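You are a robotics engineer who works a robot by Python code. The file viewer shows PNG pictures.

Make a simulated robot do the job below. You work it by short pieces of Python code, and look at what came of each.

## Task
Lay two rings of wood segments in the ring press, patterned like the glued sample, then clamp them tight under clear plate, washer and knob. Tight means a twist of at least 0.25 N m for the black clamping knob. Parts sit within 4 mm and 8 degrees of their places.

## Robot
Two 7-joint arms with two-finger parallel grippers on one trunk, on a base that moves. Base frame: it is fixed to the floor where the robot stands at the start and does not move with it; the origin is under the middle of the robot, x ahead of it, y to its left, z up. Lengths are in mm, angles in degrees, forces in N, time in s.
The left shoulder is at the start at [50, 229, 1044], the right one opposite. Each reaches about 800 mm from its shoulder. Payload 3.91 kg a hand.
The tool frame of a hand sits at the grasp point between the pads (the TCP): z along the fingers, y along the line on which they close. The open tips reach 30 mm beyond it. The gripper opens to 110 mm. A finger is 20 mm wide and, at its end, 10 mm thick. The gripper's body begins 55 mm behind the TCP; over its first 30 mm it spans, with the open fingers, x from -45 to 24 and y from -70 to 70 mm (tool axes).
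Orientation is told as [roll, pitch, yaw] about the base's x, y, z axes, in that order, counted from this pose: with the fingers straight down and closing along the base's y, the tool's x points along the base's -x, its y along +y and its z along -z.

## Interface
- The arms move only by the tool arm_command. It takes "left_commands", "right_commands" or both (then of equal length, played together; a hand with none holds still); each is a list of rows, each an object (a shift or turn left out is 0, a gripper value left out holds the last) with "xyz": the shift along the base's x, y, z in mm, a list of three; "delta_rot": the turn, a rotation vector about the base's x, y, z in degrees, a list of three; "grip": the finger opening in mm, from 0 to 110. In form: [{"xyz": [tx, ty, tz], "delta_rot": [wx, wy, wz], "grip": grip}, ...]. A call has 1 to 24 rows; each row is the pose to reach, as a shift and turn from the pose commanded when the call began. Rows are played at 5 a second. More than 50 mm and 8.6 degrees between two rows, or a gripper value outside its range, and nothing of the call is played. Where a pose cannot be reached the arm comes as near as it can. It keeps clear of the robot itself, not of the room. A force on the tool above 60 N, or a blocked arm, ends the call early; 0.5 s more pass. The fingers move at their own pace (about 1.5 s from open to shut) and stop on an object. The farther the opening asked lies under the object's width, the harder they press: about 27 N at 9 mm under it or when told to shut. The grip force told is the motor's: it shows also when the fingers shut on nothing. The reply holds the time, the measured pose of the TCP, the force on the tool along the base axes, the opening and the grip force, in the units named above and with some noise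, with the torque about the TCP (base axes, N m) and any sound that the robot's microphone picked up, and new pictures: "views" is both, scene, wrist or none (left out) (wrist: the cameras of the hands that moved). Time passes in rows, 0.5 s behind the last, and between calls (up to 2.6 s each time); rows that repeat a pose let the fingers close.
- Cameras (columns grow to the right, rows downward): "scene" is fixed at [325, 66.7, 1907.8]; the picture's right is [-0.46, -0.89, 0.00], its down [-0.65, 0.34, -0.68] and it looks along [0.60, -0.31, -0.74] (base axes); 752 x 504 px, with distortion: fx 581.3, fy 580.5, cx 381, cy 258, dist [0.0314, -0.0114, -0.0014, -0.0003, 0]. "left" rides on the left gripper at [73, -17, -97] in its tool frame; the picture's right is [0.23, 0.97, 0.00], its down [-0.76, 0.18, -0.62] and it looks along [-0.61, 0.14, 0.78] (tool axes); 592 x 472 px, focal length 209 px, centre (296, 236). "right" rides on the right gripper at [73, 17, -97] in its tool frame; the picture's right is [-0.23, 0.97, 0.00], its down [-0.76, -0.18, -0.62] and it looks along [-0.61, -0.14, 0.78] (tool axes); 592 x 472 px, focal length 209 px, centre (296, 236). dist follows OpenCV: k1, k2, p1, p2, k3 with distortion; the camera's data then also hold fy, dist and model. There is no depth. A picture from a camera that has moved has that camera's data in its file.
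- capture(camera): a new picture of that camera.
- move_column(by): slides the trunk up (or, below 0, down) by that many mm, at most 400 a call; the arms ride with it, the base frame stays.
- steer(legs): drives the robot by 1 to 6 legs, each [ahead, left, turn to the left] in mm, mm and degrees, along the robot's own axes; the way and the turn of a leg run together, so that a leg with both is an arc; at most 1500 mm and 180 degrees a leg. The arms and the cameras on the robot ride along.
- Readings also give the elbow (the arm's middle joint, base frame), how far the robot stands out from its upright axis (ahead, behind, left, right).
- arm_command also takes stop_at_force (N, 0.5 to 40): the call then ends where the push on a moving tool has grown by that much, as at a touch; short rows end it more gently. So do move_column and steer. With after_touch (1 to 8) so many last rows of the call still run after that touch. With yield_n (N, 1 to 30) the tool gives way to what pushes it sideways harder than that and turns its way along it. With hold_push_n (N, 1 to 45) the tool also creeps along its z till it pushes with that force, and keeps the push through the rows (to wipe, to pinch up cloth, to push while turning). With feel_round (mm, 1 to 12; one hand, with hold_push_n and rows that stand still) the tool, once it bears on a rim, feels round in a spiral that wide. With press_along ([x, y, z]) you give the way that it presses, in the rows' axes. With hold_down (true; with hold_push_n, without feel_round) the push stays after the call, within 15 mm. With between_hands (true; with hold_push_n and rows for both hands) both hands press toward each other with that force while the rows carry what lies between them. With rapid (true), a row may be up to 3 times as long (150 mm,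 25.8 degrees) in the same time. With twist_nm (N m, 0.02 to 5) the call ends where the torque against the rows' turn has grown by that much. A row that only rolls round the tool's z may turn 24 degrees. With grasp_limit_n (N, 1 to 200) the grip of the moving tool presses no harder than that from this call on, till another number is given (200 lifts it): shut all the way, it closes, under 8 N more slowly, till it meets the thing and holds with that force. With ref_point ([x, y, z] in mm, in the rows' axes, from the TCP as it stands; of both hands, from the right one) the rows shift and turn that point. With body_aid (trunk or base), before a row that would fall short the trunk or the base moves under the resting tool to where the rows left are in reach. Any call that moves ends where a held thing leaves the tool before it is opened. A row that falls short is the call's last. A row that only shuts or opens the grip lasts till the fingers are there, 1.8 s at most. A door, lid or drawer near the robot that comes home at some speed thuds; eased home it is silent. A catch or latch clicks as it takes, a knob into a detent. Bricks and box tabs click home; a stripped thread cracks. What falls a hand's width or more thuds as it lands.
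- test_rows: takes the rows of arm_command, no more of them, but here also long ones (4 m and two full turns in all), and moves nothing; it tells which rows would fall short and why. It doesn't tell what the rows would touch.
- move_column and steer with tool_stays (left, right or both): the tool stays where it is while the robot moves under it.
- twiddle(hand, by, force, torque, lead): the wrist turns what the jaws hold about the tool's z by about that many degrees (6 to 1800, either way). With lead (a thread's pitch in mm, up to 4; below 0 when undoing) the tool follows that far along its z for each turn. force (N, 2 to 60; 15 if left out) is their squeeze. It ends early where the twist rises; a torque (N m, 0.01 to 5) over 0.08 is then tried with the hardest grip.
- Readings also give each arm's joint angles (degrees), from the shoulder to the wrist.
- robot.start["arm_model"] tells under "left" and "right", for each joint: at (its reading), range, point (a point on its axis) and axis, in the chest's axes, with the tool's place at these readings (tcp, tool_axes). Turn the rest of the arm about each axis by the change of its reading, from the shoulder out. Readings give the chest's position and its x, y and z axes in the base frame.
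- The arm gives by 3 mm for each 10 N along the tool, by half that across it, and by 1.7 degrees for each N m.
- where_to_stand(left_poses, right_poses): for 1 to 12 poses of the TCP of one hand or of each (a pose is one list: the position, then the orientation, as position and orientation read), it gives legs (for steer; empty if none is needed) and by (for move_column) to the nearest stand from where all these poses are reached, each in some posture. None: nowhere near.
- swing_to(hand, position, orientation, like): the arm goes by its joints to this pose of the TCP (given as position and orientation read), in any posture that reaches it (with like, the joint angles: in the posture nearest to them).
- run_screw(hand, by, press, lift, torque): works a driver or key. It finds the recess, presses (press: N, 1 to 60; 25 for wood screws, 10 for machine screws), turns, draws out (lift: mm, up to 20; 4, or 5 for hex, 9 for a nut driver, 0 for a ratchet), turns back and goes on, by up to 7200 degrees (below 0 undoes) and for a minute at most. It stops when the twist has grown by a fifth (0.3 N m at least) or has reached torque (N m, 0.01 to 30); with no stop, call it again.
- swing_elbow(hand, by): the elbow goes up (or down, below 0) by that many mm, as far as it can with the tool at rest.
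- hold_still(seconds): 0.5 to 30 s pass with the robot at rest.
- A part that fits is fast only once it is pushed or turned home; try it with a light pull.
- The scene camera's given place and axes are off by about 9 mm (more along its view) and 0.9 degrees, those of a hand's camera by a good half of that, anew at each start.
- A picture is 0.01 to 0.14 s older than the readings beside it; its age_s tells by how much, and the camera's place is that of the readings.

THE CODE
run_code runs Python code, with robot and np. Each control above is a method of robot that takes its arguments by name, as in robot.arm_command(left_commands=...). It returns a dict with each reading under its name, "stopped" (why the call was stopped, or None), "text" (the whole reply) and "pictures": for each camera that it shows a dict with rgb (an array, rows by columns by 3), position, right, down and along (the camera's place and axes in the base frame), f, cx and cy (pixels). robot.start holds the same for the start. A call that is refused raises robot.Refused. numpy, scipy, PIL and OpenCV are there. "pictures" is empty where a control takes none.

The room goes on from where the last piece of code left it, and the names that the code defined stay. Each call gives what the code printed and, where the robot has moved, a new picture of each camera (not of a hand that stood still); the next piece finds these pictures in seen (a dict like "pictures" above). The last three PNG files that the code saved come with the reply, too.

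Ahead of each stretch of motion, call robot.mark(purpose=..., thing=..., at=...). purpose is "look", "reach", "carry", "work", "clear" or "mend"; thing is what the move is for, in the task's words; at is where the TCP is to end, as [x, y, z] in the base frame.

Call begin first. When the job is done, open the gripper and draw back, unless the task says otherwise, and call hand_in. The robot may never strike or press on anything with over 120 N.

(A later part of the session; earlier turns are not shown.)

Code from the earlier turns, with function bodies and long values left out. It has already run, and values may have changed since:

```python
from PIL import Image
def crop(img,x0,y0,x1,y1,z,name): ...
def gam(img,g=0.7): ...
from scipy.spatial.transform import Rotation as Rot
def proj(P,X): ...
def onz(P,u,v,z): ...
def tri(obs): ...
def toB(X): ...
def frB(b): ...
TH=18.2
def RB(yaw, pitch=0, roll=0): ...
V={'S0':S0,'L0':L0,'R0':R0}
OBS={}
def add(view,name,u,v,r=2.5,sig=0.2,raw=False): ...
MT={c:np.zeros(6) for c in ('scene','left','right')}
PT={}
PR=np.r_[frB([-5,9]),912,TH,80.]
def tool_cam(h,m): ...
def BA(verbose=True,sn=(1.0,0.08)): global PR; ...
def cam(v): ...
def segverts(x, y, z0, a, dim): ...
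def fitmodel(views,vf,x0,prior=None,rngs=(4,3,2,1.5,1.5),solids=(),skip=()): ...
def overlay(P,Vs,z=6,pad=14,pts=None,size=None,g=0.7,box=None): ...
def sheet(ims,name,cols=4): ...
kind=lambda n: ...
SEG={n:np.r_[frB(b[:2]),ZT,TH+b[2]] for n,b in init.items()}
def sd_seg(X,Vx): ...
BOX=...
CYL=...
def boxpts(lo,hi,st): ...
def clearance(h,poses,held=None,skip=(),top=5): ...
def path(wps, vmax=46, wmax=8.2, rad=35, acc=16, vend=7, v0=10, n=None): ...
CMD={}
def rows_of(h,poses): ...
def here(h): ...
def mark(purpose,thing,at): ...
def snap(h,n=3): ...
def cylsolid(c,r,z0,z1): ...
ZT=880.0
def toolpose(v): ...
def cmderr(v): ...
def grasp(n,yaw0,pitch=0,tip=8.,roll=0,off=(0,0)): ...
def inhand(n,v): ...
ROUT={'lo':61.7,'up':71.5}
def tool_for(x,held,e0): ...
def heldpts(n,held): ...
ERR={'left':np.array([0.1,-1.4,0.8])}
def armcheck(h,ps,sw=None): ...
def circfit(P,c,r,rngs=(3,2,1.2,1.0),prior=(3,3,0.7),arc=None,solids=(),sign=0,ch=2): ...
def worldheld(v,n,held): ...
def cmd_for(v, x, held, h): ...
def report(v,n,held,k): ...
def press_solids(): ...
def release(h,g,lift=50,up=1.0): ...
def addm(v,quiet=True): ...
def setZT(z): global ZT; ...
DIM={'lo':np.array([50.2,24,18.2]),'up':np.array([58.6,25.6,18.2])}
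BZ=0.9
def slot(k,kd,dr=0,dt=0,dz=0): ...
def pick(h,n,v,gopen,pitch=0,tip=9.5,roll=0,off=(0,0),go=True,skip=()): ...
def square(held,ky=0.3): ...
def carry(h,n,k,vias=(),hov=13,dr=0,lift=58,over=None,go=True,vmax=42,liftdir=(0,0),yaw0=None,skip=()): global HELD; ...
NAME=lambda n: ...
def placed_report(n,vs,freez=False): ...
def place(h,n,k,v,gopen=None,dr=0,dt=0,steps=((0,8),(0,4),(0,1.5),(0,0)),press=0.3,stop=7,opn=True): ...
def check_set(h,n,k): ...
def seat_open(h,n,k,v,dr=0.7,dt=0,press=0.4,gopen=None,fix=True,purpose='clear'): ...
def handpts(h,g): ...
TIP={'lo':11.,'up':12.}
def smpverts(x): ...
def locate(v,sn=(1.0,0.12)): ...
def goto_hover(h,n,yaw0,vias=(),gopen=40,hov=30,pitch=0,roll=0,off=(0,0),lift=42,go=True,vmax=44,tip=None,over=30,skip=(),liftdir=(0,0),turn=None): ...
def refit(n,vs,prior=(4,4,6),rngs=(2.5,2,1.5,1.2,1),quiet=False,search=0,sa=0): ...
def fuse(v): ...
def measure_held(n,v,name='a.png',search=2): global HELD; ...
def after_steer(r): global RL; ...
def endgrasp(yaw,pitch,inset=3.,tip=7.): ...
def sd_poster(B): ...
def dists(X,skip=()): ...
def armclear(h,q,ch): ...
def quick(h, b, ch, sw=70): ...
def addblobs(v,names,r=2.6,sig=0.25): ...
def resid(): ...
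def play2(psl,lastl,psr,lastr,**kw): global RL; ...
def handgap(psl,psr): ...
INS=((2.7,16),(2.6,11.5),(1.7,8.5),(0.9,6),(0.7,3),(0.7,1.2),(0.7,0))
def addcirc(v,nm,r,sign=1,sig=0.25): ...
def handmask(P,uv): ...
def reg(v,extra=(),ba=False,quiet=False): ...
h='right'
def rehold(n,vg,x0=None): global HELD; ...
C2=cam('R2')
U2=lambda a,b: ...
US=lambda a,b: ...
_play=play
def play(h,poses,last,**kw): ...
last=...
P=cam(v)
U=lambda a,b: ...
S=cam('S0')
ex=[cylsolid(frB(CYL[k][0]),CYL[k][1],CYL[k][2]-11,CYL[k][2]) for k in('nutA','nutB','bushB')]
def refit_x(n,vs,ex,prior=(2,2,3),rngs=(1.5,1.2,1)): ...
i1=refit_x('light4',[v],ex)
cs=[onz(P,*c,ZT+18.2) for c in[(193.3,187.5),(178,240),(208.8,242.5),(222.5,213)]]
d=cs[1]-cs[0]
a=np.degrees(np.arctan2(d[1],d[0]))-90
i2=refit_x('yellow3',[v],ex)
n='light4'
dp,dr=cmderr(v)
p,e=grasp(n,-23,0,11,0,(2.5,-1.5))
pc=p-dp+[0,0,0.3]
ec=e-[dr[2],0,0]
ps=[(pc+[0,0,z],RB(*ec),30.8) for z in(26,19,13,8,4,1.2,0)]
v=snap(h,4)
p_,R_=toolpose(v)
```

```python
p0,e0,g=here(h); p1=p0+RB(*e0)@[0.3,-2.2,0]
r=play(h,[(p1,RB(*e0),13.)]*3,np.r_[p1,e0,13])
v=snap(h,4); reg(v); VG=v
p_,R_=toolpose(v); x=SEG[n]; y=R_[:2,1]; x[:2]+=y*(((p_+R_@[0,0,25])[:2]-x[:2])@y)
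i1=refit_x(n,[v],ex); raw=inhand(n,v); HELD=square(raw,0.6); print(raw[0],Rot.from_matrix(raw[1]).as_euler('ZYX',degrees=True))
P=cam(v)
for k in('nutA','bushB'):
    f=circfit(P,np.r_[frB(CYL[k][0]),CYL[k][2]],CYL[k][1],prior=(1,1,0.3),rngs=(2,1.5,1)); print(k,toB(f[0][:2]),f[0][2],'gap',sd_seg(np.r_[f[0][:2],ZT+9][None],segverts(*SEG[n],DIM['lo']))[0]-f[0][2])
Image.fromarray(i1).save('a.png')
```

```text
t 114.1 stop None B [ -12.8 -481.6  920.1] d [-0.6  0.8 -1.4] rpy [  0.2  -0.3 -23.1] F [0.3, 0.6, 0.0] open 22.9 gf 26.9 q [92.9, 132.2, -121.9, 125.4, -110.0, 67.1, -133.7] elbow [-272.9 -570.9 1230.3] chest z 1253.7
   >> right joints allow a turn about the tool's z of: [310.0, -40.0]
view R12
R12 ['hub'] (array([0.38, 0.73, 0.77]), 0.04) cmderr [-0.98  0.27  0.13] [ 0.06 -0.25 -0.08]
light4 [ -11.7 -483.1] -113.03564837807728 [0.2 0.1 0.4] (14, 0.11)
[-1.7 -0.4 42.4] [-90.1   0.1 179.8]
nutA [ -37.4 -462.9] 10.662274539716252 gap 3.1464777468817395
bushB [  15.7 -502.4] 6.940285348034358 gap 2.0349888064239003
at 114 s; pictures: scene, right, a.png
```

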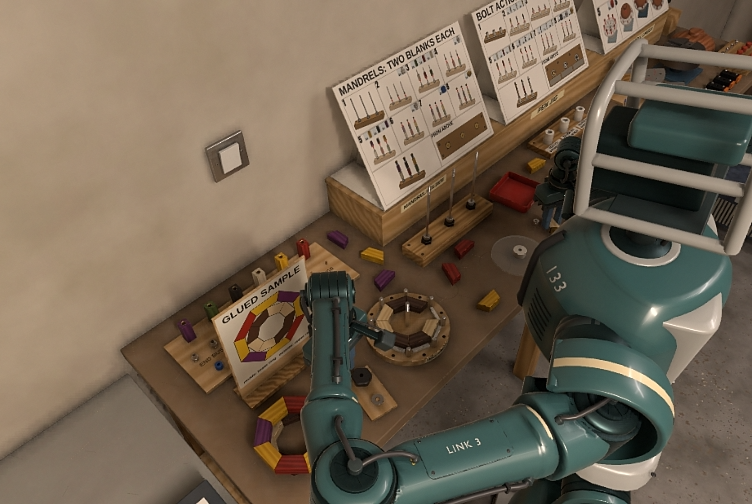

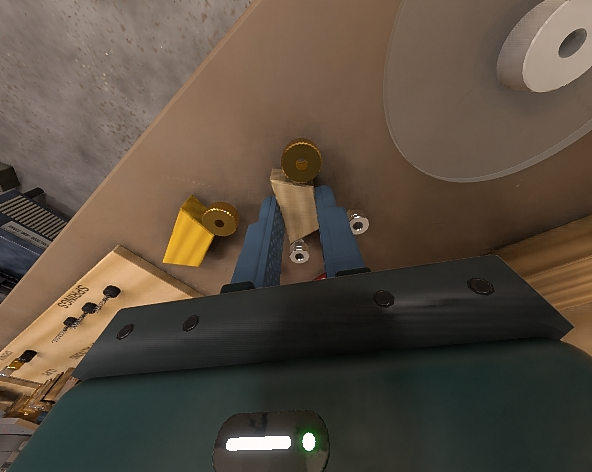

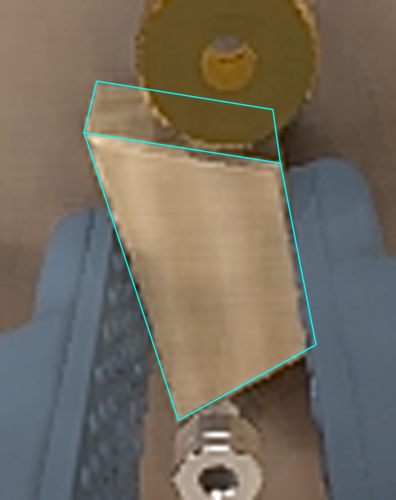

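```python
for k in('nutA','nutB','bushB'):
    PT[k]=np.r_[frB(CYL[k][0]),CYL[k][2]]
    for w in('R10','R11','R12'):
        P=cam(w); f=circfit(P,PT[k],CYL[k][1],prior=(1.5,1.5,0.3),rngs=(2.5,1.5,1))
        if f and f[2]>0.8: OBS[(w,k)]=(proj(P,np.r_[f[0][:2],PT[k][2]])[0],0.3)
for k,a in(('nutA',US(490,555)),('nutB',US(725,343)),('bushB',US(345,267))): add('S0',k,*a,raw=True,sig=0.5)
BA(1); print([cmderr(w)[0] for w in('R10','R11','R12')],{k:toB(PT[k]) for k in('nutA','nutB','bushB','hub')})
setZT(PR[2]-17.1); refit_x(n,[VG],ex); HELD=square(inhand(n,VG),0.6); print(HELD[0])
p0,e0,g=here(h); ERR[h]=np.array([-1,0.9,-0.5])
pt,et=tool_for(slot(5,'lo',dz=21,dr=2.5),HELD,e0); pt=pt-ERR[h]
first=[(p0+[0,0,z],RB(*e0),g) for z in(4,11,20,31)]
ps,last=path([(p0+[0,0,31],e0,g),(p0+[0,0,65],e0,g,18),(frB([42,-330,992]),e0,g,60),(frB([36,-190,992]),et,g,60),(pt+[0,0,20],et,g,18),(pt,et,g)],v0=16); ps=first+ps
SEG.pop(n); print(len(ps),et,clearance(h,ps[4:],heldpts(n,HELD),skip=('bench',)),armcheck(h,ps))
mark('carry','light wood segment',pt-[0,0,21])
play(h,ps,last); v=snap(h); V[v]['held']=worldheld(v,n,HELD); reg(v,[V[v]['held']]); report(v,n,HELD,5)
i1=placed_report('light3',[v]); i3=placed_report('dark1',[v]); i2=overlay(cam(v),[worldheld(v,n,HELD)],size=450,pad=12); sheet([i1,i2,i3],'a.png',3)
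```

```text
scene [ 0.5  -3.56  0.96  0.67 -1.02  0.55] +- [3.22 3.52 2.47 0.15 0.14 0.1 ]
left [ 1.45  1.82 -3.86 -0.37  0.17 -0.26] +- [0.22 0.27 0.43 0.04 0.05 0.05]
right [-1.5   1.1   7.41  0.37 -0.19 -0.29] +- [0.29 0.32 0.45 0.07 0.07 0.06]
press [ 977.17 -311.92  896.47   18.3    82.89] [ 33.71  -0.47 896.47] +- [0.22 0.21 0.49 0.06 0.11] cost 96.9
[array([-0.7,  0.7, -0.3]), array([-0.6,  1. , -0.2]), array([ 0.2,  1. , -0.3])] {'nutA': array([ -36.6, -462.4,  902.8]), 'nutB': array([ -36.7, -526.3,  903.6]), 'bushB': array([  15.9, -501.3,  905.1]), 'hub': array([ -11.6, -348.8,  900.1])}
light4 [ -10.7 -482.5] -113.05504579879981 [0.2 0.1 0.4] (14, 0.15)
[-1.4 -0.2 41.8]
18 [-22.4   0.3  -0. ] [('pins', (2.1, 13)), ('dark1', (4.2, 13)), ('light3', (4.4, 13)), ('bushB', (21.4, 0)), ('press', (22.4, 13))] ('arm', {'fore': ('m1', 119), 'elbow': ('m2', 112), 'upper': ('m2', 130)}, 'ikerr', 0, 'q end', array([  93.,   37., -114.,  123., -101.,   70.,  -44.]), 'sw', 76)
t 118.2 stop None B [ 13.3 -48.8 959. ] d [ 0.1  0.3 -1.6] rpy [ -0.2  -0.4 -22.6] F [0.3, -0.3, -1.3] open 22.9 gf 26.7 q [88.4, 37.8, -109.1, 123.2, -102.5, 74.4, -44.5] elbow [ 105.  -321.2 1236.8] chest z 1249.3
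   >> right joints allow a turn about the tool's z of: [220.0, -130.0]
view R13
R13 ['h1', 'h2', 'h3', 'h4', 'h5', 'h6', 'h7', 'h0'] (array([0.26, 0.26, 0.19]), 0.34) cmderr [-0.26  0.66 -0.38] [-0.11 -0.12 -0.26]
light4 dr,dt,dz [ 2.77  0.84 21.13] rot [ 0.13 -0.1  -0.26] cmderr [-0.26  0.66 -0.38]
light3 slot 4 dr,dt,dz,da [0.82 0.5  0.   0.09] sd [0.1  0.08 0.01 0.29] (30, 0.11)
dark1 slot 6 dr,dt,dz,da [ 0.6   0.43 -0.   -0.42] sd [1.58 1.36 0.01 2.97] (5, 0.01)
at 118 s; pictures: scene, right, a.png
```

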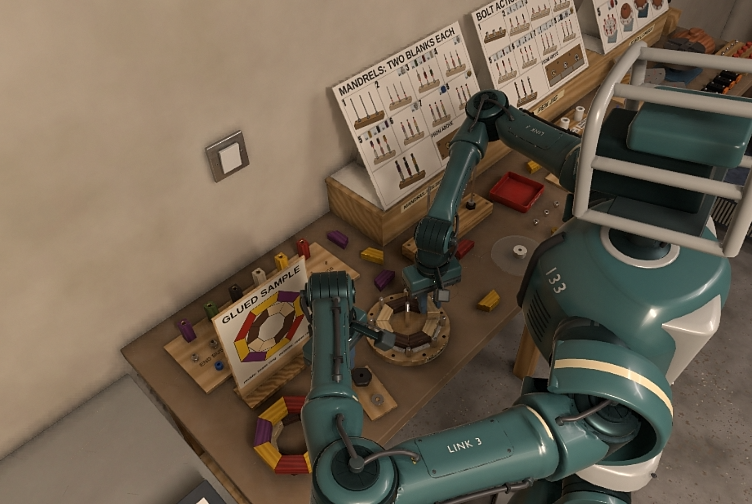

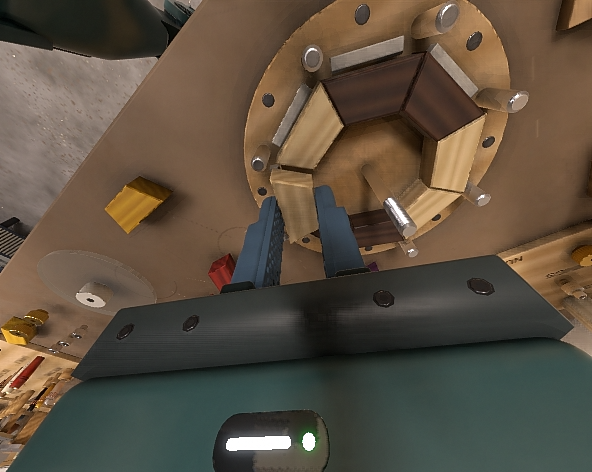

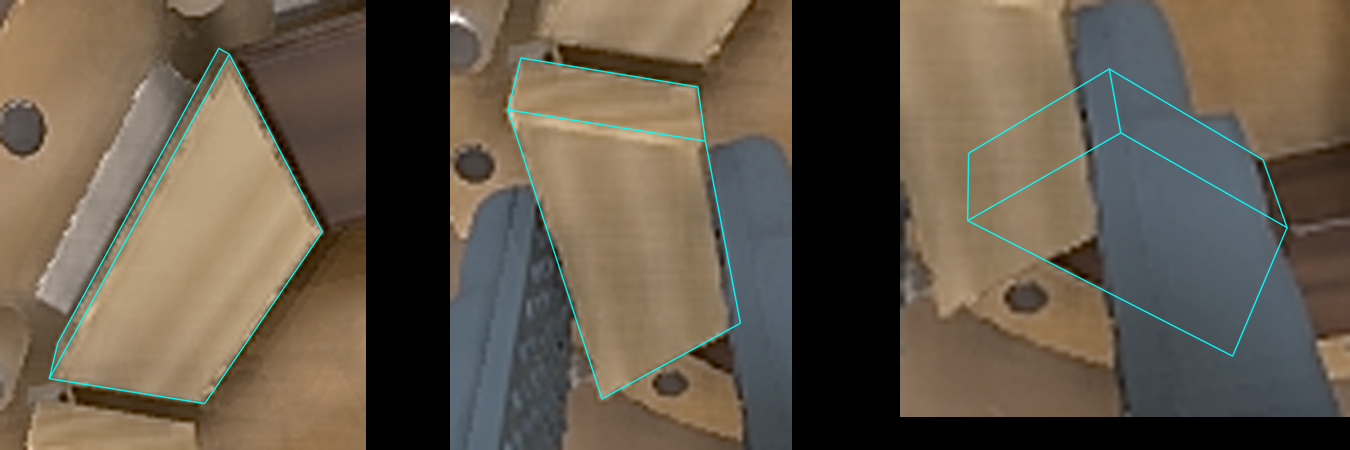

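```python
mark('carry',NAME(n),slot(5,'lo')[:3]+[0,0,41])
r=place(h,n,5,v,dt=0.5,steps=INS,opn=False,press=0.5); print(r['stopped']); print(r['text'][:700])
v=check_set(h,n,5)
```

```text
t 119.9 stop None B [ 12.7 -46.7 939.5] d [-1.   0.1  0.5] rpy [  0.2  -0.6 -22.1] F [-0.2, 0.5, 1.4] open 22.9 gf 26.6 q [86.0, 36.9, -110.5, 121.7, -106.0, 72.7, -44.4] elbow [ 108.6 -314.6 1222.5] chest z 1249.3
   >> right joints allow a turn about the tool's z of: [240.0, -130.0]
None
t: 119.9
left_position: [842.5, -102.7, 1079.9]
left_orientation: [0.2, -0.2, 28.4]
left_ft_force: [0.3, -0.1, 0.4]
left_torque: [-0.02, -0.02, -0.02]
left_opening: 32.6
left_gripper_force: 0.0
left_joint angles: [104.2, 42.6, -103.3, 110.7, 98.3, -83.0, 51.1]
left_elbow: [558.1, -8.4, 1302.6]
right_position: [971.7, -362.4, 939.5]
right_orientation: [0.2, -0.6, -3.9]
right_ft_force: [-0.2, 0.5, 1.4]
right_torque: [0.01, 0.02, -0.02]
right_opening: 22.9
right_gripper_force: 26.6
right_joint angles: [86.0, 36.9, -110.5, 121.7, -106.0, 72.7, -44.4]
right_elbow: [1146.4, -587.0, 1222.5]
right joints allow a turn about the tool's z of: [240.0, -130.0]
trunk travel left (down, up): [-471.0, 32.0]
view R14
R14 ['h1', 'h2', 'h3', 'h4', 'h5', 'h6'] (array([0.23, 0.25, 0.17]), 0.54) cmderr [-1.03  0.74  0.31] [ 0.17 -0.39  0.02]
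light4 dr,dt,dz [ 0.45 -0.09  0.19] rot [0.25 0.3  0.28] cmderr [-1.03  0.74  0.31]
at 120 s; pictures: scene, right
```

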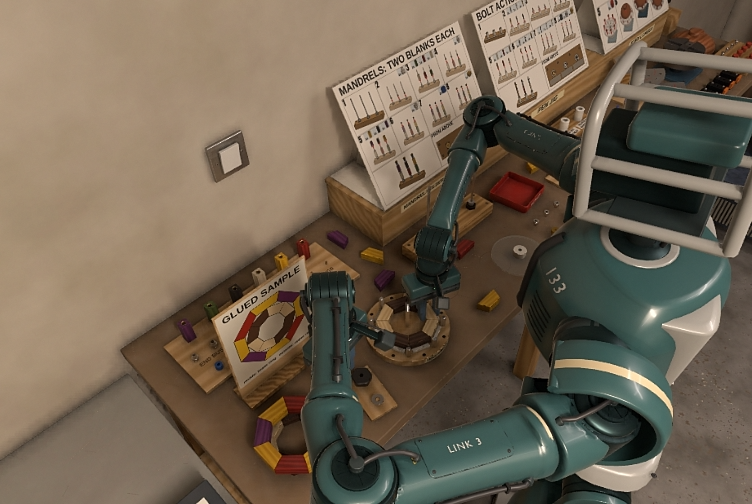

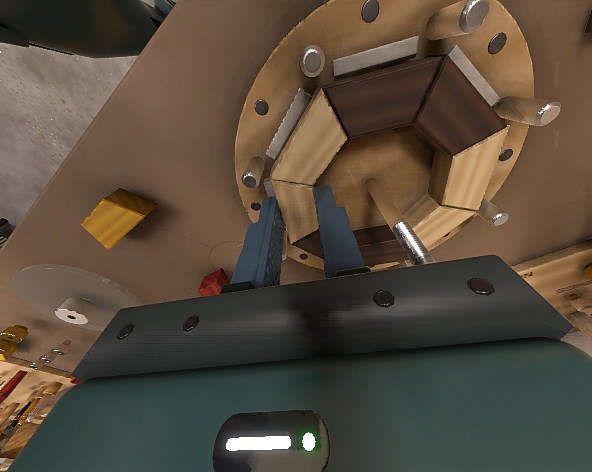

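```python
w=seat_open(h,n,5,v,dr=0.45,dt=0,fix=False)
print(SEG.keys())
for k_,x in SEG.items(): print(k_, toB(x[:3]) if len(x)>3 else x, x[3]-TH)
```

```text
t 120.7 stop None B [ 12.6 -47.  939.1] d [-1.1 -0.2  0.1] rpy [  0.2  -0.6 -22.1] F [-0.4, 0.0, 0.1] open 32.9 gf 0.1 q [85.9, 36.9, -110.5, 121.7, -106.0, 72.7, -44.4] elbow [ 108.6 -314.6 1222.5] chest z 1249.3
   >> right joints allow a turn about the tool's z of: [240.0, -130.0]
view R15
R15 ['h1', 'h2', 'h3', 'h4', 'h6'] (array([0.23, 0.25, 0.18]), 0.13) cmderr [-1.17  0.56 -0.61] [ 0.09 -0.36  0.06]
dict_keys(['purple1', 'yellow1', 'purple2', 'red1', 'red2', 'yellow2', 'yellow3', 'yellow4', 'light2', 'dark3', 'dark2', 'dark1', 'light1', 'dark4', 'light3', 'light4'])
purple1 [167.3 -63.9 879.4] 189.08397345382502
yellow1 [ 237.1 -103.4  879.4] 111.93610850171119
purple2 [341.7 -84.  879.4] 92.07718081354867
red1 [  64.6 -189.   879.4] 65.51110406470711
red2 [  96.7 -270.   879.4] 183.8040080227914
yellow2 [ -52.7 -179.7  879.4] 0.5516911549183945
yellow3 [ -35.7 -563.1  879.4] -158.27465669334916
yellow4 [ 155.4 -660.4  879.4] 174.12549868512716
light2 [ 79.4  18.5 896.8] 22.940879279394583
dark3 [-12.3  18.  897.2] 157.61159998215345
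dark2 [ 15.1  45.7 896.9] 112.30981355388049
dark1 [ 53.5 -47.  896.8] 292.25867948900395
light1 [ 52.3  46.2 896.9] 67.38549854320303
dark4 [ 79.8 -19.8 896.8] 337.54425860027675
light3 [-12.6 -20.3 897.4] 202.68750146062297
light4 [ 14.7 -46.7 897.4] 247.59702136077192
at 121 s; pictures: scene, right
```

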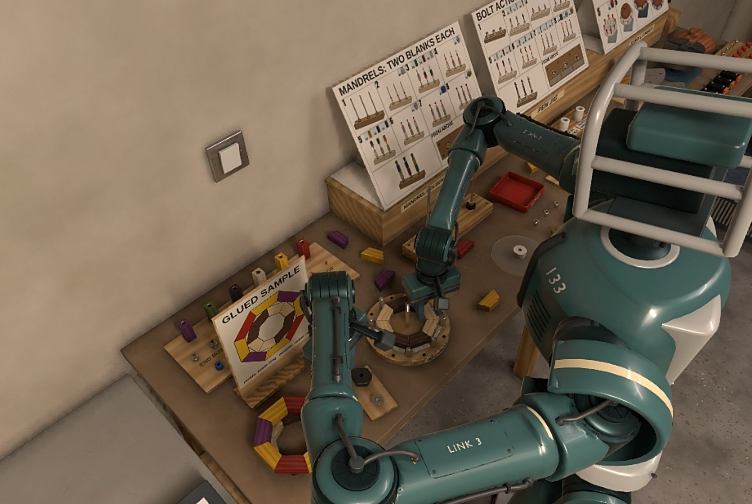

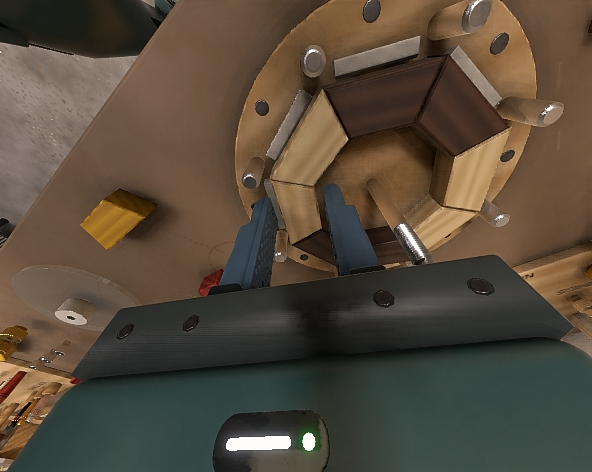

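```python
im=seen['scene']['rgb']; crop(gam(im),205,245,345,480,4,'a.png')
pl=robot.capture(camera='left')['pictures']['left']; Image.fromarray(gam(pl['rgb'])).resize((1184,944),Image.LANCZOS).save('b.png')
crop(gam(seen['right']['rgb']),225,0,570,290,3,'c.png')
print(DIM,TIP,ROUT,BZ,PR)
```

```text
{'lo': array([50.2, 24. , 18.2]), 'up': array([58.6, 25.6, 18.2])} {'lo': 11.0, 'up': 12.0} {'lo': 61.6, 'up': 71.5} 0.9 [ 977.2 -311.9  896.5   18.3   82.9]
at 121 s; pictures: a.png, b.png, c.png
```

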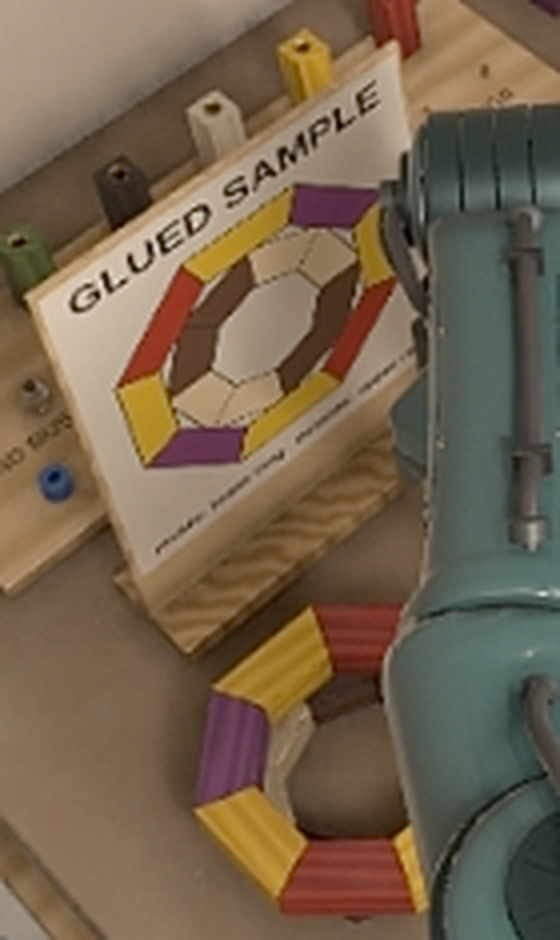

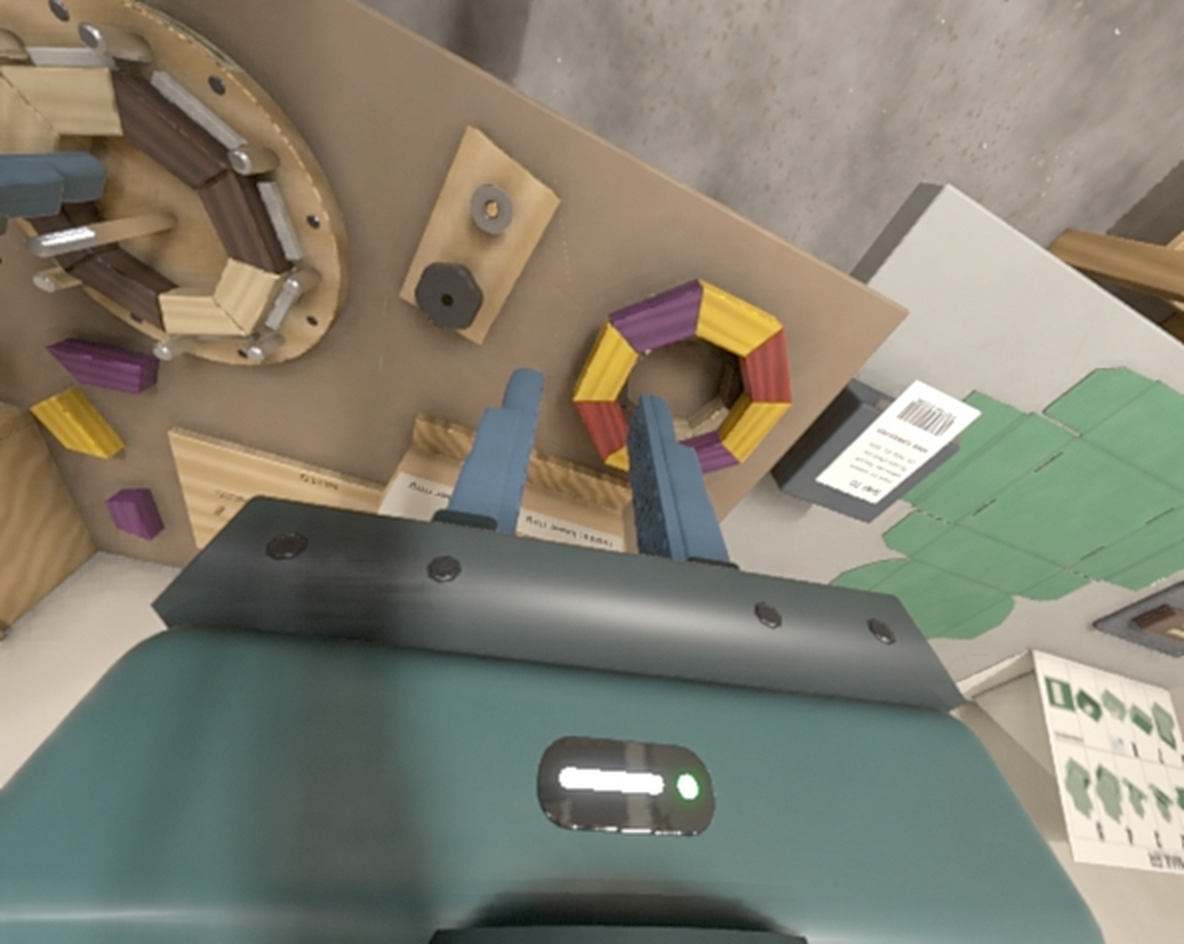

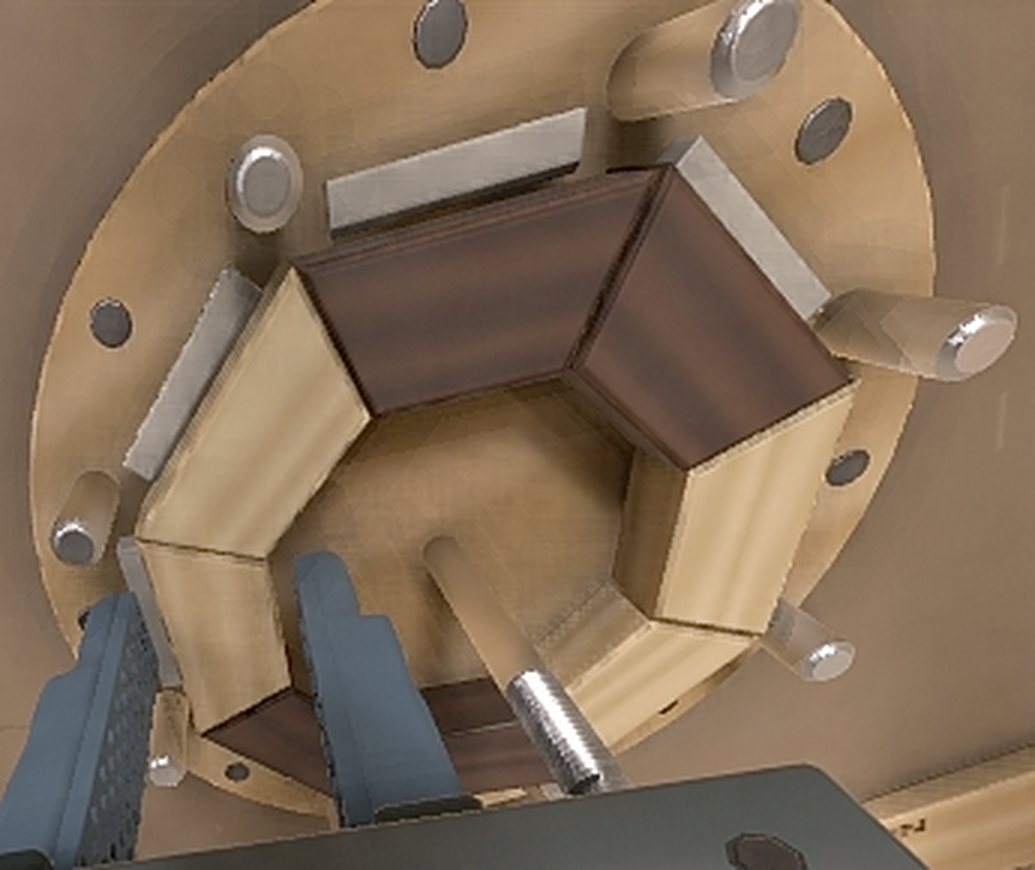

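```python
print(CYL); print(BOX)
for n_,y_ in [('red2',-86),('red2',-266),('yellow4',-96),('purple1',-81),('yellow3',-68),('red1',-24),('yellow2',-90),('yellow1',22),('yellow1',-158),('purple2',2)]:
    p,e=grasp(n_,y_,0,12); print(n_,e.round(0),toB(p).round(0),clearance('right',[(p,RB(*e),38),(p+[0,0,30],RB(*e),38)],skip=('bench',n_),top=3))
crop(gam(seen['scene']['rgb']),380,150,580,330,5,'a.png')
```

```text
{'m1': ((164, -209.5), 5, 1085), 'm2': ((164, -294.5), 5, 1085), 'm3': ((164, -379.5), 5, 1085), 'knob': ((np.float64(9.501880247176963), np.float64(159.8387361709794)), 22, 910), 'washer': ((-44, 171), 13, 899), 'hub': ((-12.3, -348.8), 17, 901), 'nutA': ((np.float64(-37.03499726907043), np.float64(-461.9999639576394)), np.float64(10.876634281755523), np.float64(902.197736945232)), 'nutB': ((np.float64(-37.317797495257935), np.float64(-525.2658662667308)), np.float64(10.713598976982366), np.float64(904.0053729351122)), 'bushA': ((16, -456.2), 6.8, 905), 'bushB': ((np.float64(15.350305524162707), np.float64(-500.75107346685354)), np.float64(6.97056834327915), np.float64(904.4523592481438)), 'bushC': ((15, -544.5), 6.5, 905)}
{'card': ((149, 148, 800), (157, 352, 1149)), 'cardfoot': ((118, 147, 800), (183, 353, 893)), 'wall': ((441, -3000, 0), (900, 3000, 3000)), 'box': ((246, -1500, 800), (445, -145, 984)), 'mbase': ((129, -432, 800), (200, -158, 910)), 'board': ((208, -42, 800), (377, 394, 889)), 'tray': ((55, -580, 800), (180, -460, 906)), 'penboard': ((-72, -1100, 800), (100, -625, 893)), 'penparts': ((-50, -1100, 800), (90, -650, 950)), 'jig': ((135, -1000, 800), (215, -700, 955)), 'kboard': ((-78, 130, 800), (36, 208, 888)), 'bush': ((235, 100, 800), (305, 365, 915)), 'blank0': ((344, 330.3, 800), (366.5, 352.3, 941)), 'blank1': ((344, 265, 800), (366.5, 287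, 941)), 'blank2': ((344, 199.6, 800), (366.5, 221.6, 941)), 'blank3': ((344, 134.8, 800), (366.5, 156.8, 941)), 'blank4': ((344, 70, 800), (366.5, 92, 941)), 'blank5': ((344, 5, 800), (366.5, 27, 941))}
red2 [-86.   0.   0.] [  97. -270.  921.] [('mbase', (2.7, 0)), ('m2', (4.8, 1)), ('m1', (30.3, 0))]
red2 [-266.    0.    0.] [  97. -270.  921.] [('mbase', (2.7, 0)), ('m2', (5.7, 0)), ('m1', (13.7, 1))]
yellow4 [-96.   0.   0.] [ 155. -660.  921.] [('jig', (16.4, 0)), ('poster', (20.1, 0)), ('penparts', (22.0, 0))]
purple1 [-81.   0.   0.] [167. -64. 921.] [('board', (15.5, 0)), ('press', (27.6, 0)), ('yellow1', (33.7, 0))]
yellow3 [-68.   0.   0.] [ -36. -563.  921.] [('nutB', (15.8, 0)), ('bushC', (16.4, 0)), ('penparts', (37.4, 0))]
red1 [-24.   0.   0.] [  65. -189.  921.] [('red2', (23.6, 0)), ('m1', (41.0, 0)), ('mbase', (41.4, 0))]
yellow2 [-89.   0.   0.] [ -53. -180.  921.] [('red1', (64.2, 0)), ('pins', (84.2, 0)), ('press', (87.5, 0))]
yellow1 [22.  0.  0.] [ 237. -103.  921.] [('box', (-9.0, 0)), ('poster', (-1.2, 0)), ('board', (30.7, 0))]
yellow1 [-158.    0.    0.] [ 237. -103.  921.] [('box', (-9.1, 0)), ('poster', (-1.2, 0)), ('board', (30.7, 0))]
purple2 [2. 0. 0.] [342. -84. 921.] [('box', (4.2, 0)), ('board', (12.6, 0)), ('poster', (17.2, 0))]
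at 121 s; pictures: a.png
```

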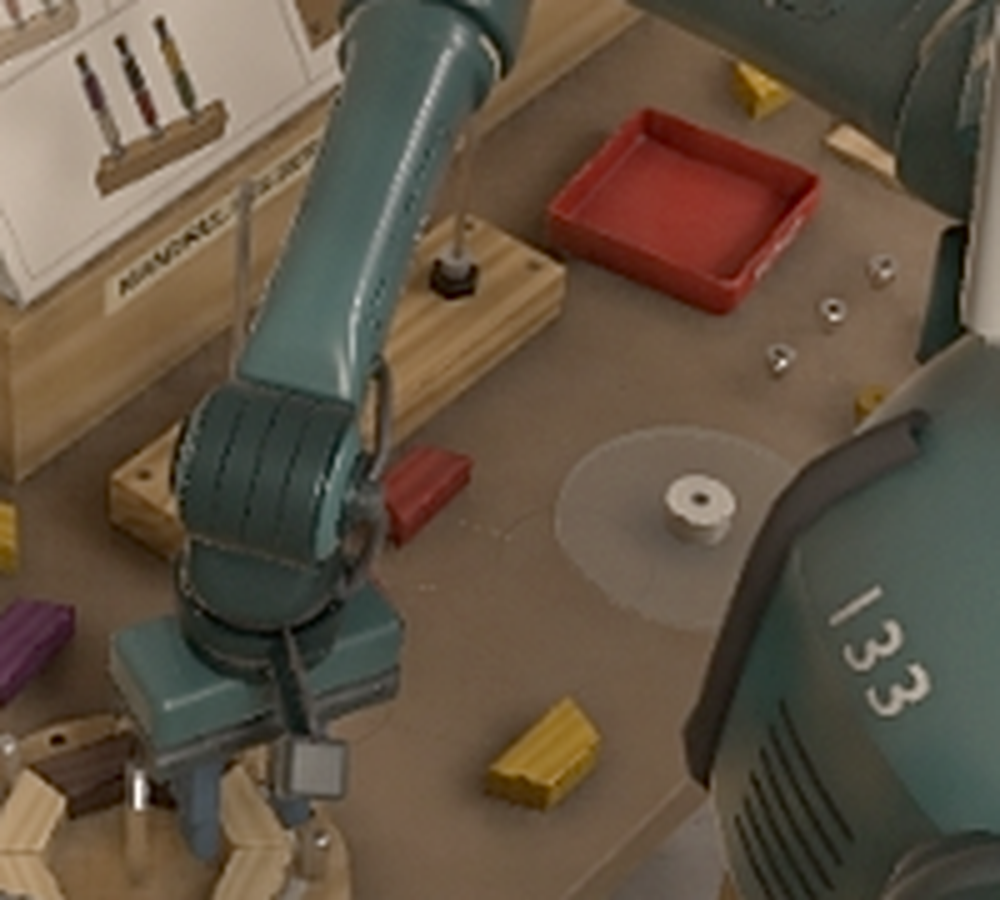

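```python
print([k for k in V.keys()][-40:])
crop(gam(seen['right']['rgb']),40,200,592,472,2,'a.png'); crop(gam(pl['rgb']),20,200,572,472,2,'b.png')
```

```text
['L13', 'L14', 'L15', 'L16', 'L17', 'L18', 'L19', 'L20', 'L21', 'L22', 'L23', 'L24', 'L25', 'L26', 'R2', 'L27', 'L28', 'L29', 'L30', 'L31', 'L32', 'L33', 'L34', 'R3', 'L35', 'L36', 'L37', 'L38', 'R4', 'R5', 'R6', 'R7', 'R8', 'R9', 'R10', 'R11', 'R12', 'R13', 'R14', 'R15']
at 121 s; pictures: a.png, b.png
```

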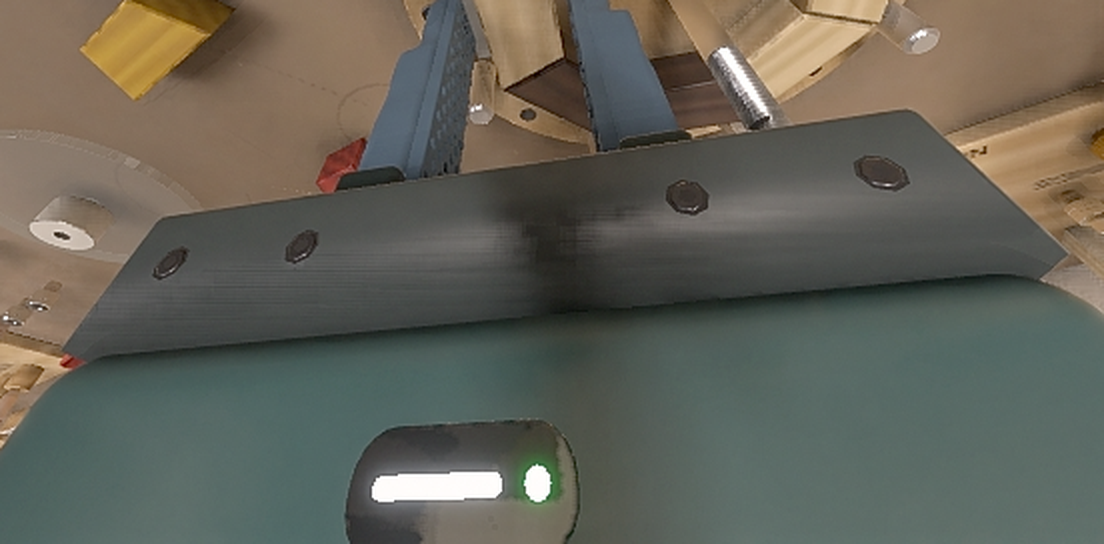

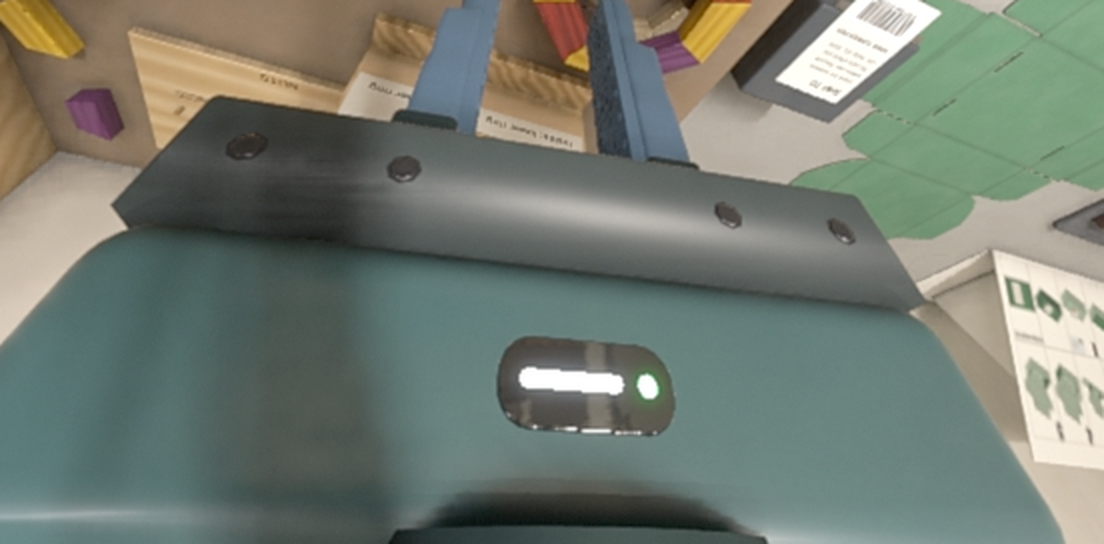

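```python
CR=tool_cam('right',MT['right']); CL=tool_cam('left',MT['left'])
print(CR['position'],CL['position'])
R_=lambda x,y:(40+x/2-0.5,200+y/2-0.5); L_=lambda x,y:(20+x/2-0.5,200+y/2-0.5)
for nm,a,b in [('bot-',(160,218),(212,97)),('bot+',(912,110),(857,195)),('top-',(62,350),(112,205)),('top+',(1066,258),(927,302)),('s1',(170,263),(246,146)),('s2',(302,246),(403,168)),('s3',(687,197),(728,214)),('s4',(881,172),(842,231)),('led',(537,482),(647,385))]:
    X,e=tri([(CR,*R_(*a)),(CL,*L_(*b))]); print(nm,X.round(1),e)
```

```text
[ 68.   14.3 -91.9] [  74.3  -15.8 -101.2]
bot- [ 20.9 -56.4 -53.4] [array([0.1, 2.2]), array([ 0.6, -2.3])]
bot+ [ 25.4  51.2 -56.9] [array([0.7, 1.4]), array([-0.1, -1. ])]
top- [ 21.3 -55.8 -72.6] [array([-0.4,  2.5]), array([ 0.8, -2.5])]
top+ [ 25.3  51.1 -74.6] [array([3.7, 3.4]), array([-1.3, -2.1])]
s1 [ 22.1 -46.6 -62.5] [array([0. , 1.8]), array([ 0.4, -1.8])]
s2 [ 22.3 -25.6 -62.5] [array([0.1, 1.8]), array([ 0.2, -1.6])]
s3 [ 24.3  24.2 -63.9] [array([0.8, 2.1]), array([-0.2, -1.6])]
s4 [ 25.3  43.4 -64.6] [array([1.6, 2.6]), array([-0.5, -1.8])]
led [ 24.5   6.2 -86.8] [array([1.3, 6.2]), array([-1. , -3.9])]
at 121 s; pictures: none, as the robot has not moved
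```

```python
def handpts(h,g):
    P=[]; sg=-1 if h=='left' else 1
    for m in(1,-1):
        for lo,hi,st in[((-10,g/2,8),(10,g/2+10,32),4),((-10,g/2,-36),(10,g/2+15,7),5),((-12,g/2,-60),(12,g/2+19,-36),8)]: P.append(boxpts(lo,hi,st)*[1,m,1])
    P.append(boxpts((-45,-55,-105),(24,55,-54),7)); P.append(boxpts((62,17*sg-18,-125),(98,17*sg+18,-84),8))
    a=np.radians(np.arange(0,360,12))
    for z,r in[(-110,45),(-125,45),(-140,45),(-155,50),(-170,56),(-190,56),(-210,56),(-230,45)]: P.append(np.c_[r*np.cos(a),r*np.sin(a),np.full(len(a),z)])
    return np.concatenate(P)
h='right'; n='red2'
goto_hover(h,n,-86,vias=[(55,-170,992)],gopen=37,hov=28,off=(0,-2),over=26,lift=46,go=False)
```

```text
13 to yaw [-86.2   0.    0. ] [('light4', (4.3, 0)), ('light3', (6.7, 0)), ('m2', (7.7, 11)), ('mbase', (9.0, 12)), ('dark1', (11.2, 0))] ('arm', {'fore': ('m2', 49), 'elbow': ('m2', 88), 'upper': ('m2', 106)}, 'ikerr', 0, 'q end', array([  67.,   85.,  -89.,  125., -105.,   73.,  -26.]), 'sw', 81)
NOT RUN
at 121 s; pictures: none, as the robot has not moved
```

```python
v=goto_hover(h,n,-86,vias=[(55,-170,992)],gopen=37,hov=28,off=(0,-2),over=26,lift=46)
print(toB(SEG[n][:3]),SEG[n][3]-TH)
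im=refit(n,[v],search=3); Image.fromarray(im).save('a.png'); print(toB(SEG[n][:3]),SEG[n][3]-TH)
Image.fromarray(gam(V[v]['rgb'])).resize((1184,944),Image.LANCZOS).save('b.png')
```

```text
13 to yaw [-86.2   0.    0. ] [('light4', (4.3, 0)), ('light3', (6.7, 0)), ('m2', (7.7, 11)), ('mbase', (9.0, 12)), ('dark1', (11.2, 0))] ('arm', {'fore': ('m2', 49), 'elbow': ('m2', 88), 'upper': ('m2', 106)}, 'ikerr', 0, 'q end', array([  67.,   85.,  -89.,  125., -105.,   73.,  -26.]), 'sw', 81)
t 123.7 stop None B [  94.3 -271.5  948.9] d [-0.9 -0.6 -1. ] rpy [  0.1   0.  -86.4] F [0.8, -0.1, -0.4] open 36.8 gf 0.1 q [85.2, 84.3, -109.3, 125.1, -104.9, 70.7, -24.7] elbow [ -23.7 -525.3 1242.2] chest z 1252.6
   >> right joints allow a turn about the tool's z of: [190.0, -140.0]
view R16
R16 ['hub'] (array([0.56, 0.83, 0.74]), 0.05) cmderr [ 0.42  0.08 -0.5 ] [ 0.18 -0.13 -0.17]
[  96.7 -270.   879.4] 183.8040080227914
coarse (np.float64(0.0), np.float64(0.0), np.float64(0.0))
red2 [  96.89 -269.48] 183.75 moved [ 0.03  0.54 -0.05] sd [0.1  0.1  0.35] (28, 0.1)
[  96.9 -269.5  879.4] 183.7533209963654
at 124 s; pictures: scene, right, a.png, b.png
```

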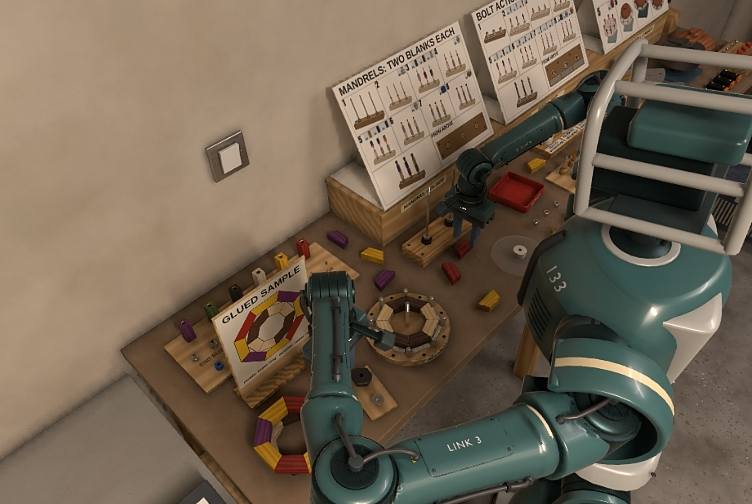

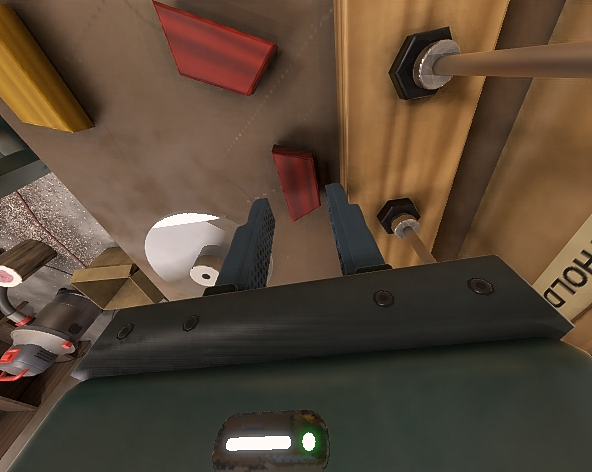

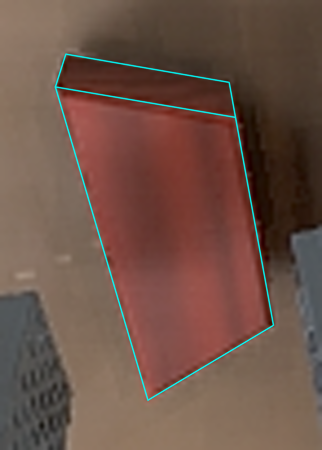

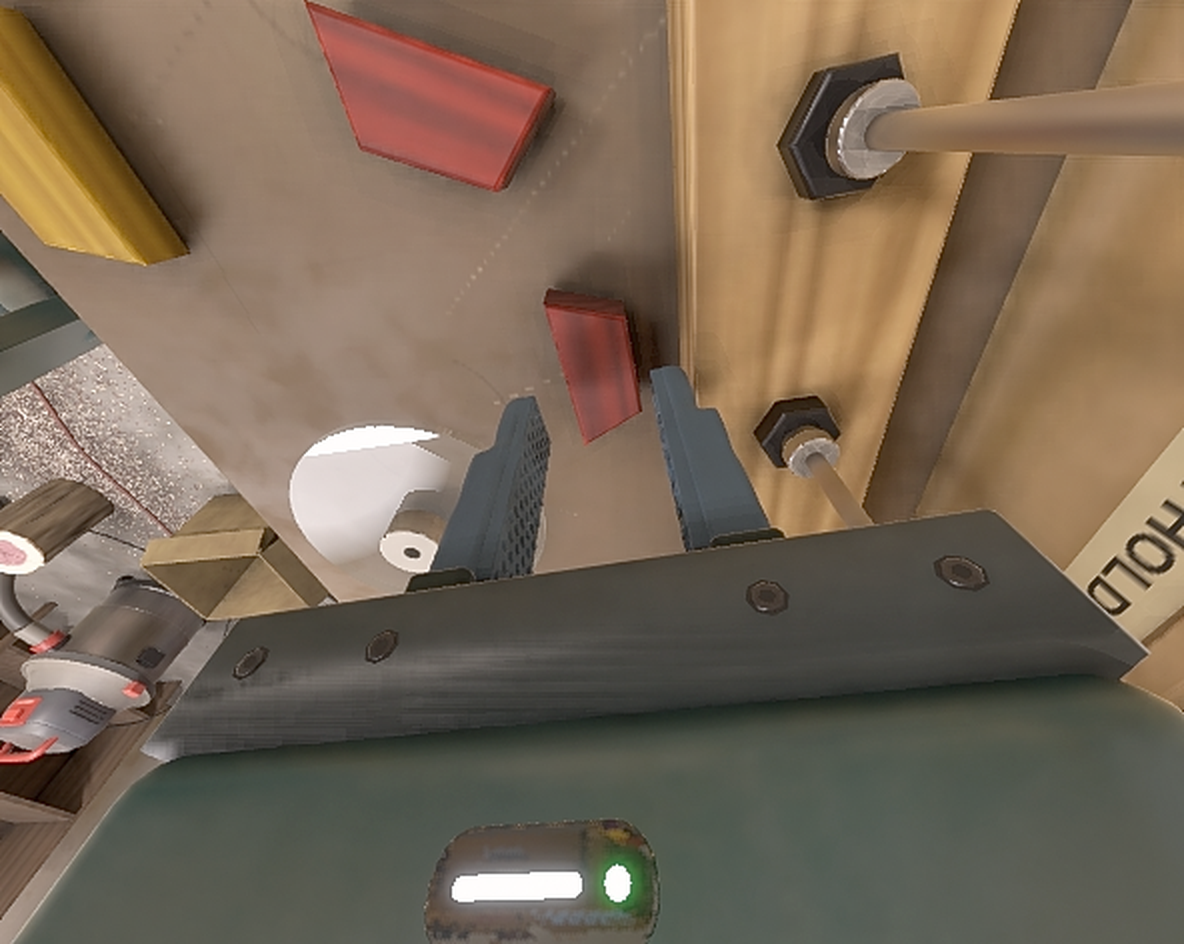

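```python
P=cam(v)
for (a,b) in [(346,20),(348,100),(349,190)]: print(toB(onz(P,a,b,910)).round(1))
for (a,b) in [(334,20),(337,100),(340,175)]: print('foot',toB(onz(P,a,b,ZT)).round(1))
vg=pick(h,n,v,37,tip=12,off=(0,-1)); measure_held(n,vg)
```

```text
[ 129.8 -188.4  910. ]
[ 130.3 -218.6  910. ]
[ 130.3 -270.9  910. ]
foot [ 129.  -184.   879.4]
foot [ 129.  -221.1  879.4]
foot [ 129.1 -272.4  879.4]
3 [('mbase', (4.0, 2)), ('red2', (4.7, 2)), ('m2', (6.4, 2)), ('bench', (9.7, 2)), ('m1', (30.6, 2))] ('arm', {'fore': ('m2', 35), 'elbow': ('m3', 200), 'upper': ('m3', 218)}, 'ikerr', 0, 'q end', array([  65.,   82.,  -93.,  123., -109.,   69.,  -25.]), 'sw', 78)
t 125.5 stop None B [  95.2 -269.3  920.5] d [-0.3  0.1 -1.1] rpy [  0.1   0.1 -86.3] F [-0.2, 0.6, -0.4] open 24.7 gf 27.2 q [81.5, 81.7, -111.0, 122.6, -108.1, 66.1, -23.3] elbow [ -15.6 -518.  1235.4] chest z 1252.6
   >> right joints allow a turn about the tool's z of: [190.0, -150.0]
view R17
R17 [] None cmderr [-0.29  0.51 -0.73] [ 0.13 -0.15 -0.15]
coarse (np.float64(-1.0), np.float64(0.0), np.float64(0.0))
red2 [  94.84 -269.06] 184.11 moved [0.24 0.28 0.36] sd [0.15 0.11 0.44] (20, 0.07)
held [-0.17 -0.66 41.48] rot [ -90.33    0.19 -179.93]
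at 126 s; pictures: scene, right, a.png
```

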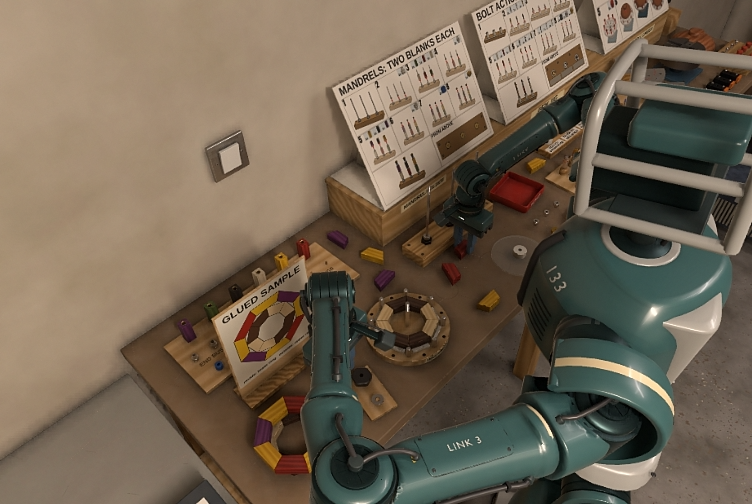

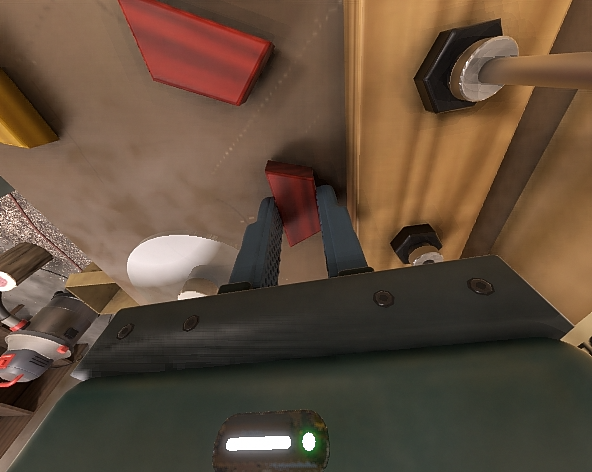

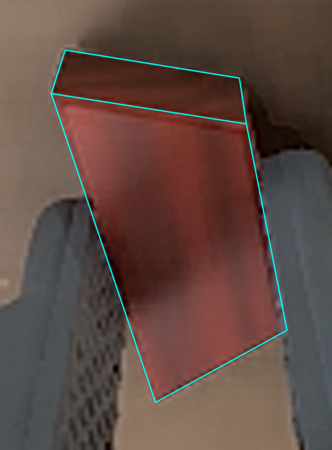

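```python
kw=dict(vias=[(0,-90,992)],hov=14,dr=0.0,lift=52,liftdir=(-14,8),over=16)
carry(h,n,3,go=False,**kw)
```

```text
12 to yaw [-134.9   -0.1    0. ] [('pins', (5.4, 11)), ('m2', (9.7, 0)), ('dark3', (14.0, 11)), ('dark2', (14.2, 11)), ('rod', (14.6, 8))] ('arm', {'fore': ('m2', 41), 'elbow': ('m1', 119), 'upper': ('m1', 137)}, 'ikerr', 0, 'q end', array([  94.,   19., -111.,  111.,  -94.,   70.,   72.]), 'sw', 75)
at 126 s; pictures: none, as the robot has not moved
```

```python
kw['vias']=[(-8,-85,992)]
v=carry(h,n,3,**kw)
Image.fromarray(overlay(cam(v),[worldheld(v,n,HELD),segverts(*slot(3,'up'),DIM['up'])],size=700,pad=50)).save('a.png')
```

```text
12 to yaw [-134.9   -0.1    0. ] [('pins', (5.4, 11)), ('m2', (9.8, 0)), ('dark3', (14.0, 11)), ('dark2', (14.2, 11)), ('rod', (17.0, 8))] ('arm', {'fore': ('m2', 41), 'elbow': ('m1', 119), 'upper': ('m1', 137)}, 'ikerr', 0, 'q end', array([  94.,   19., -111.,  111.,  -94.,   70.,   72.]), 'sw', 75)
t 128.3 stop None B [ -7.1  41.3 969.8] d [-0.7  1.5 -1.5] rpy [   0.2   -0.1 -134.9] F [0.3, 0.3, -0.9] open 24.7 gf 27.2 q [83.6, 21.5, -101.0, 110.7, -100.5, 79.9, 71.1] elbow [ 105.7 -230.4 1220.4] chest z 1253.5
   >> right joints allow a turn about the tool's z of: [100.0, -240.0]
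view R18
R18 ['h0', 'h1', 'h2', 'h6', 'h7'] (array([0.33, 0.29, 0.22]), 0.32) cmderr [ 0.32  1.26 -0.35] [-0.03 -0.23 -0.05]
red2 dr,dt,dz [-1.18 -0.97 14.15] rot [-0.08  0.22 -0.05] cmderr [ 0.32  1.26 -0.35]
at 128 s; pictures: scene, right, a.png
```

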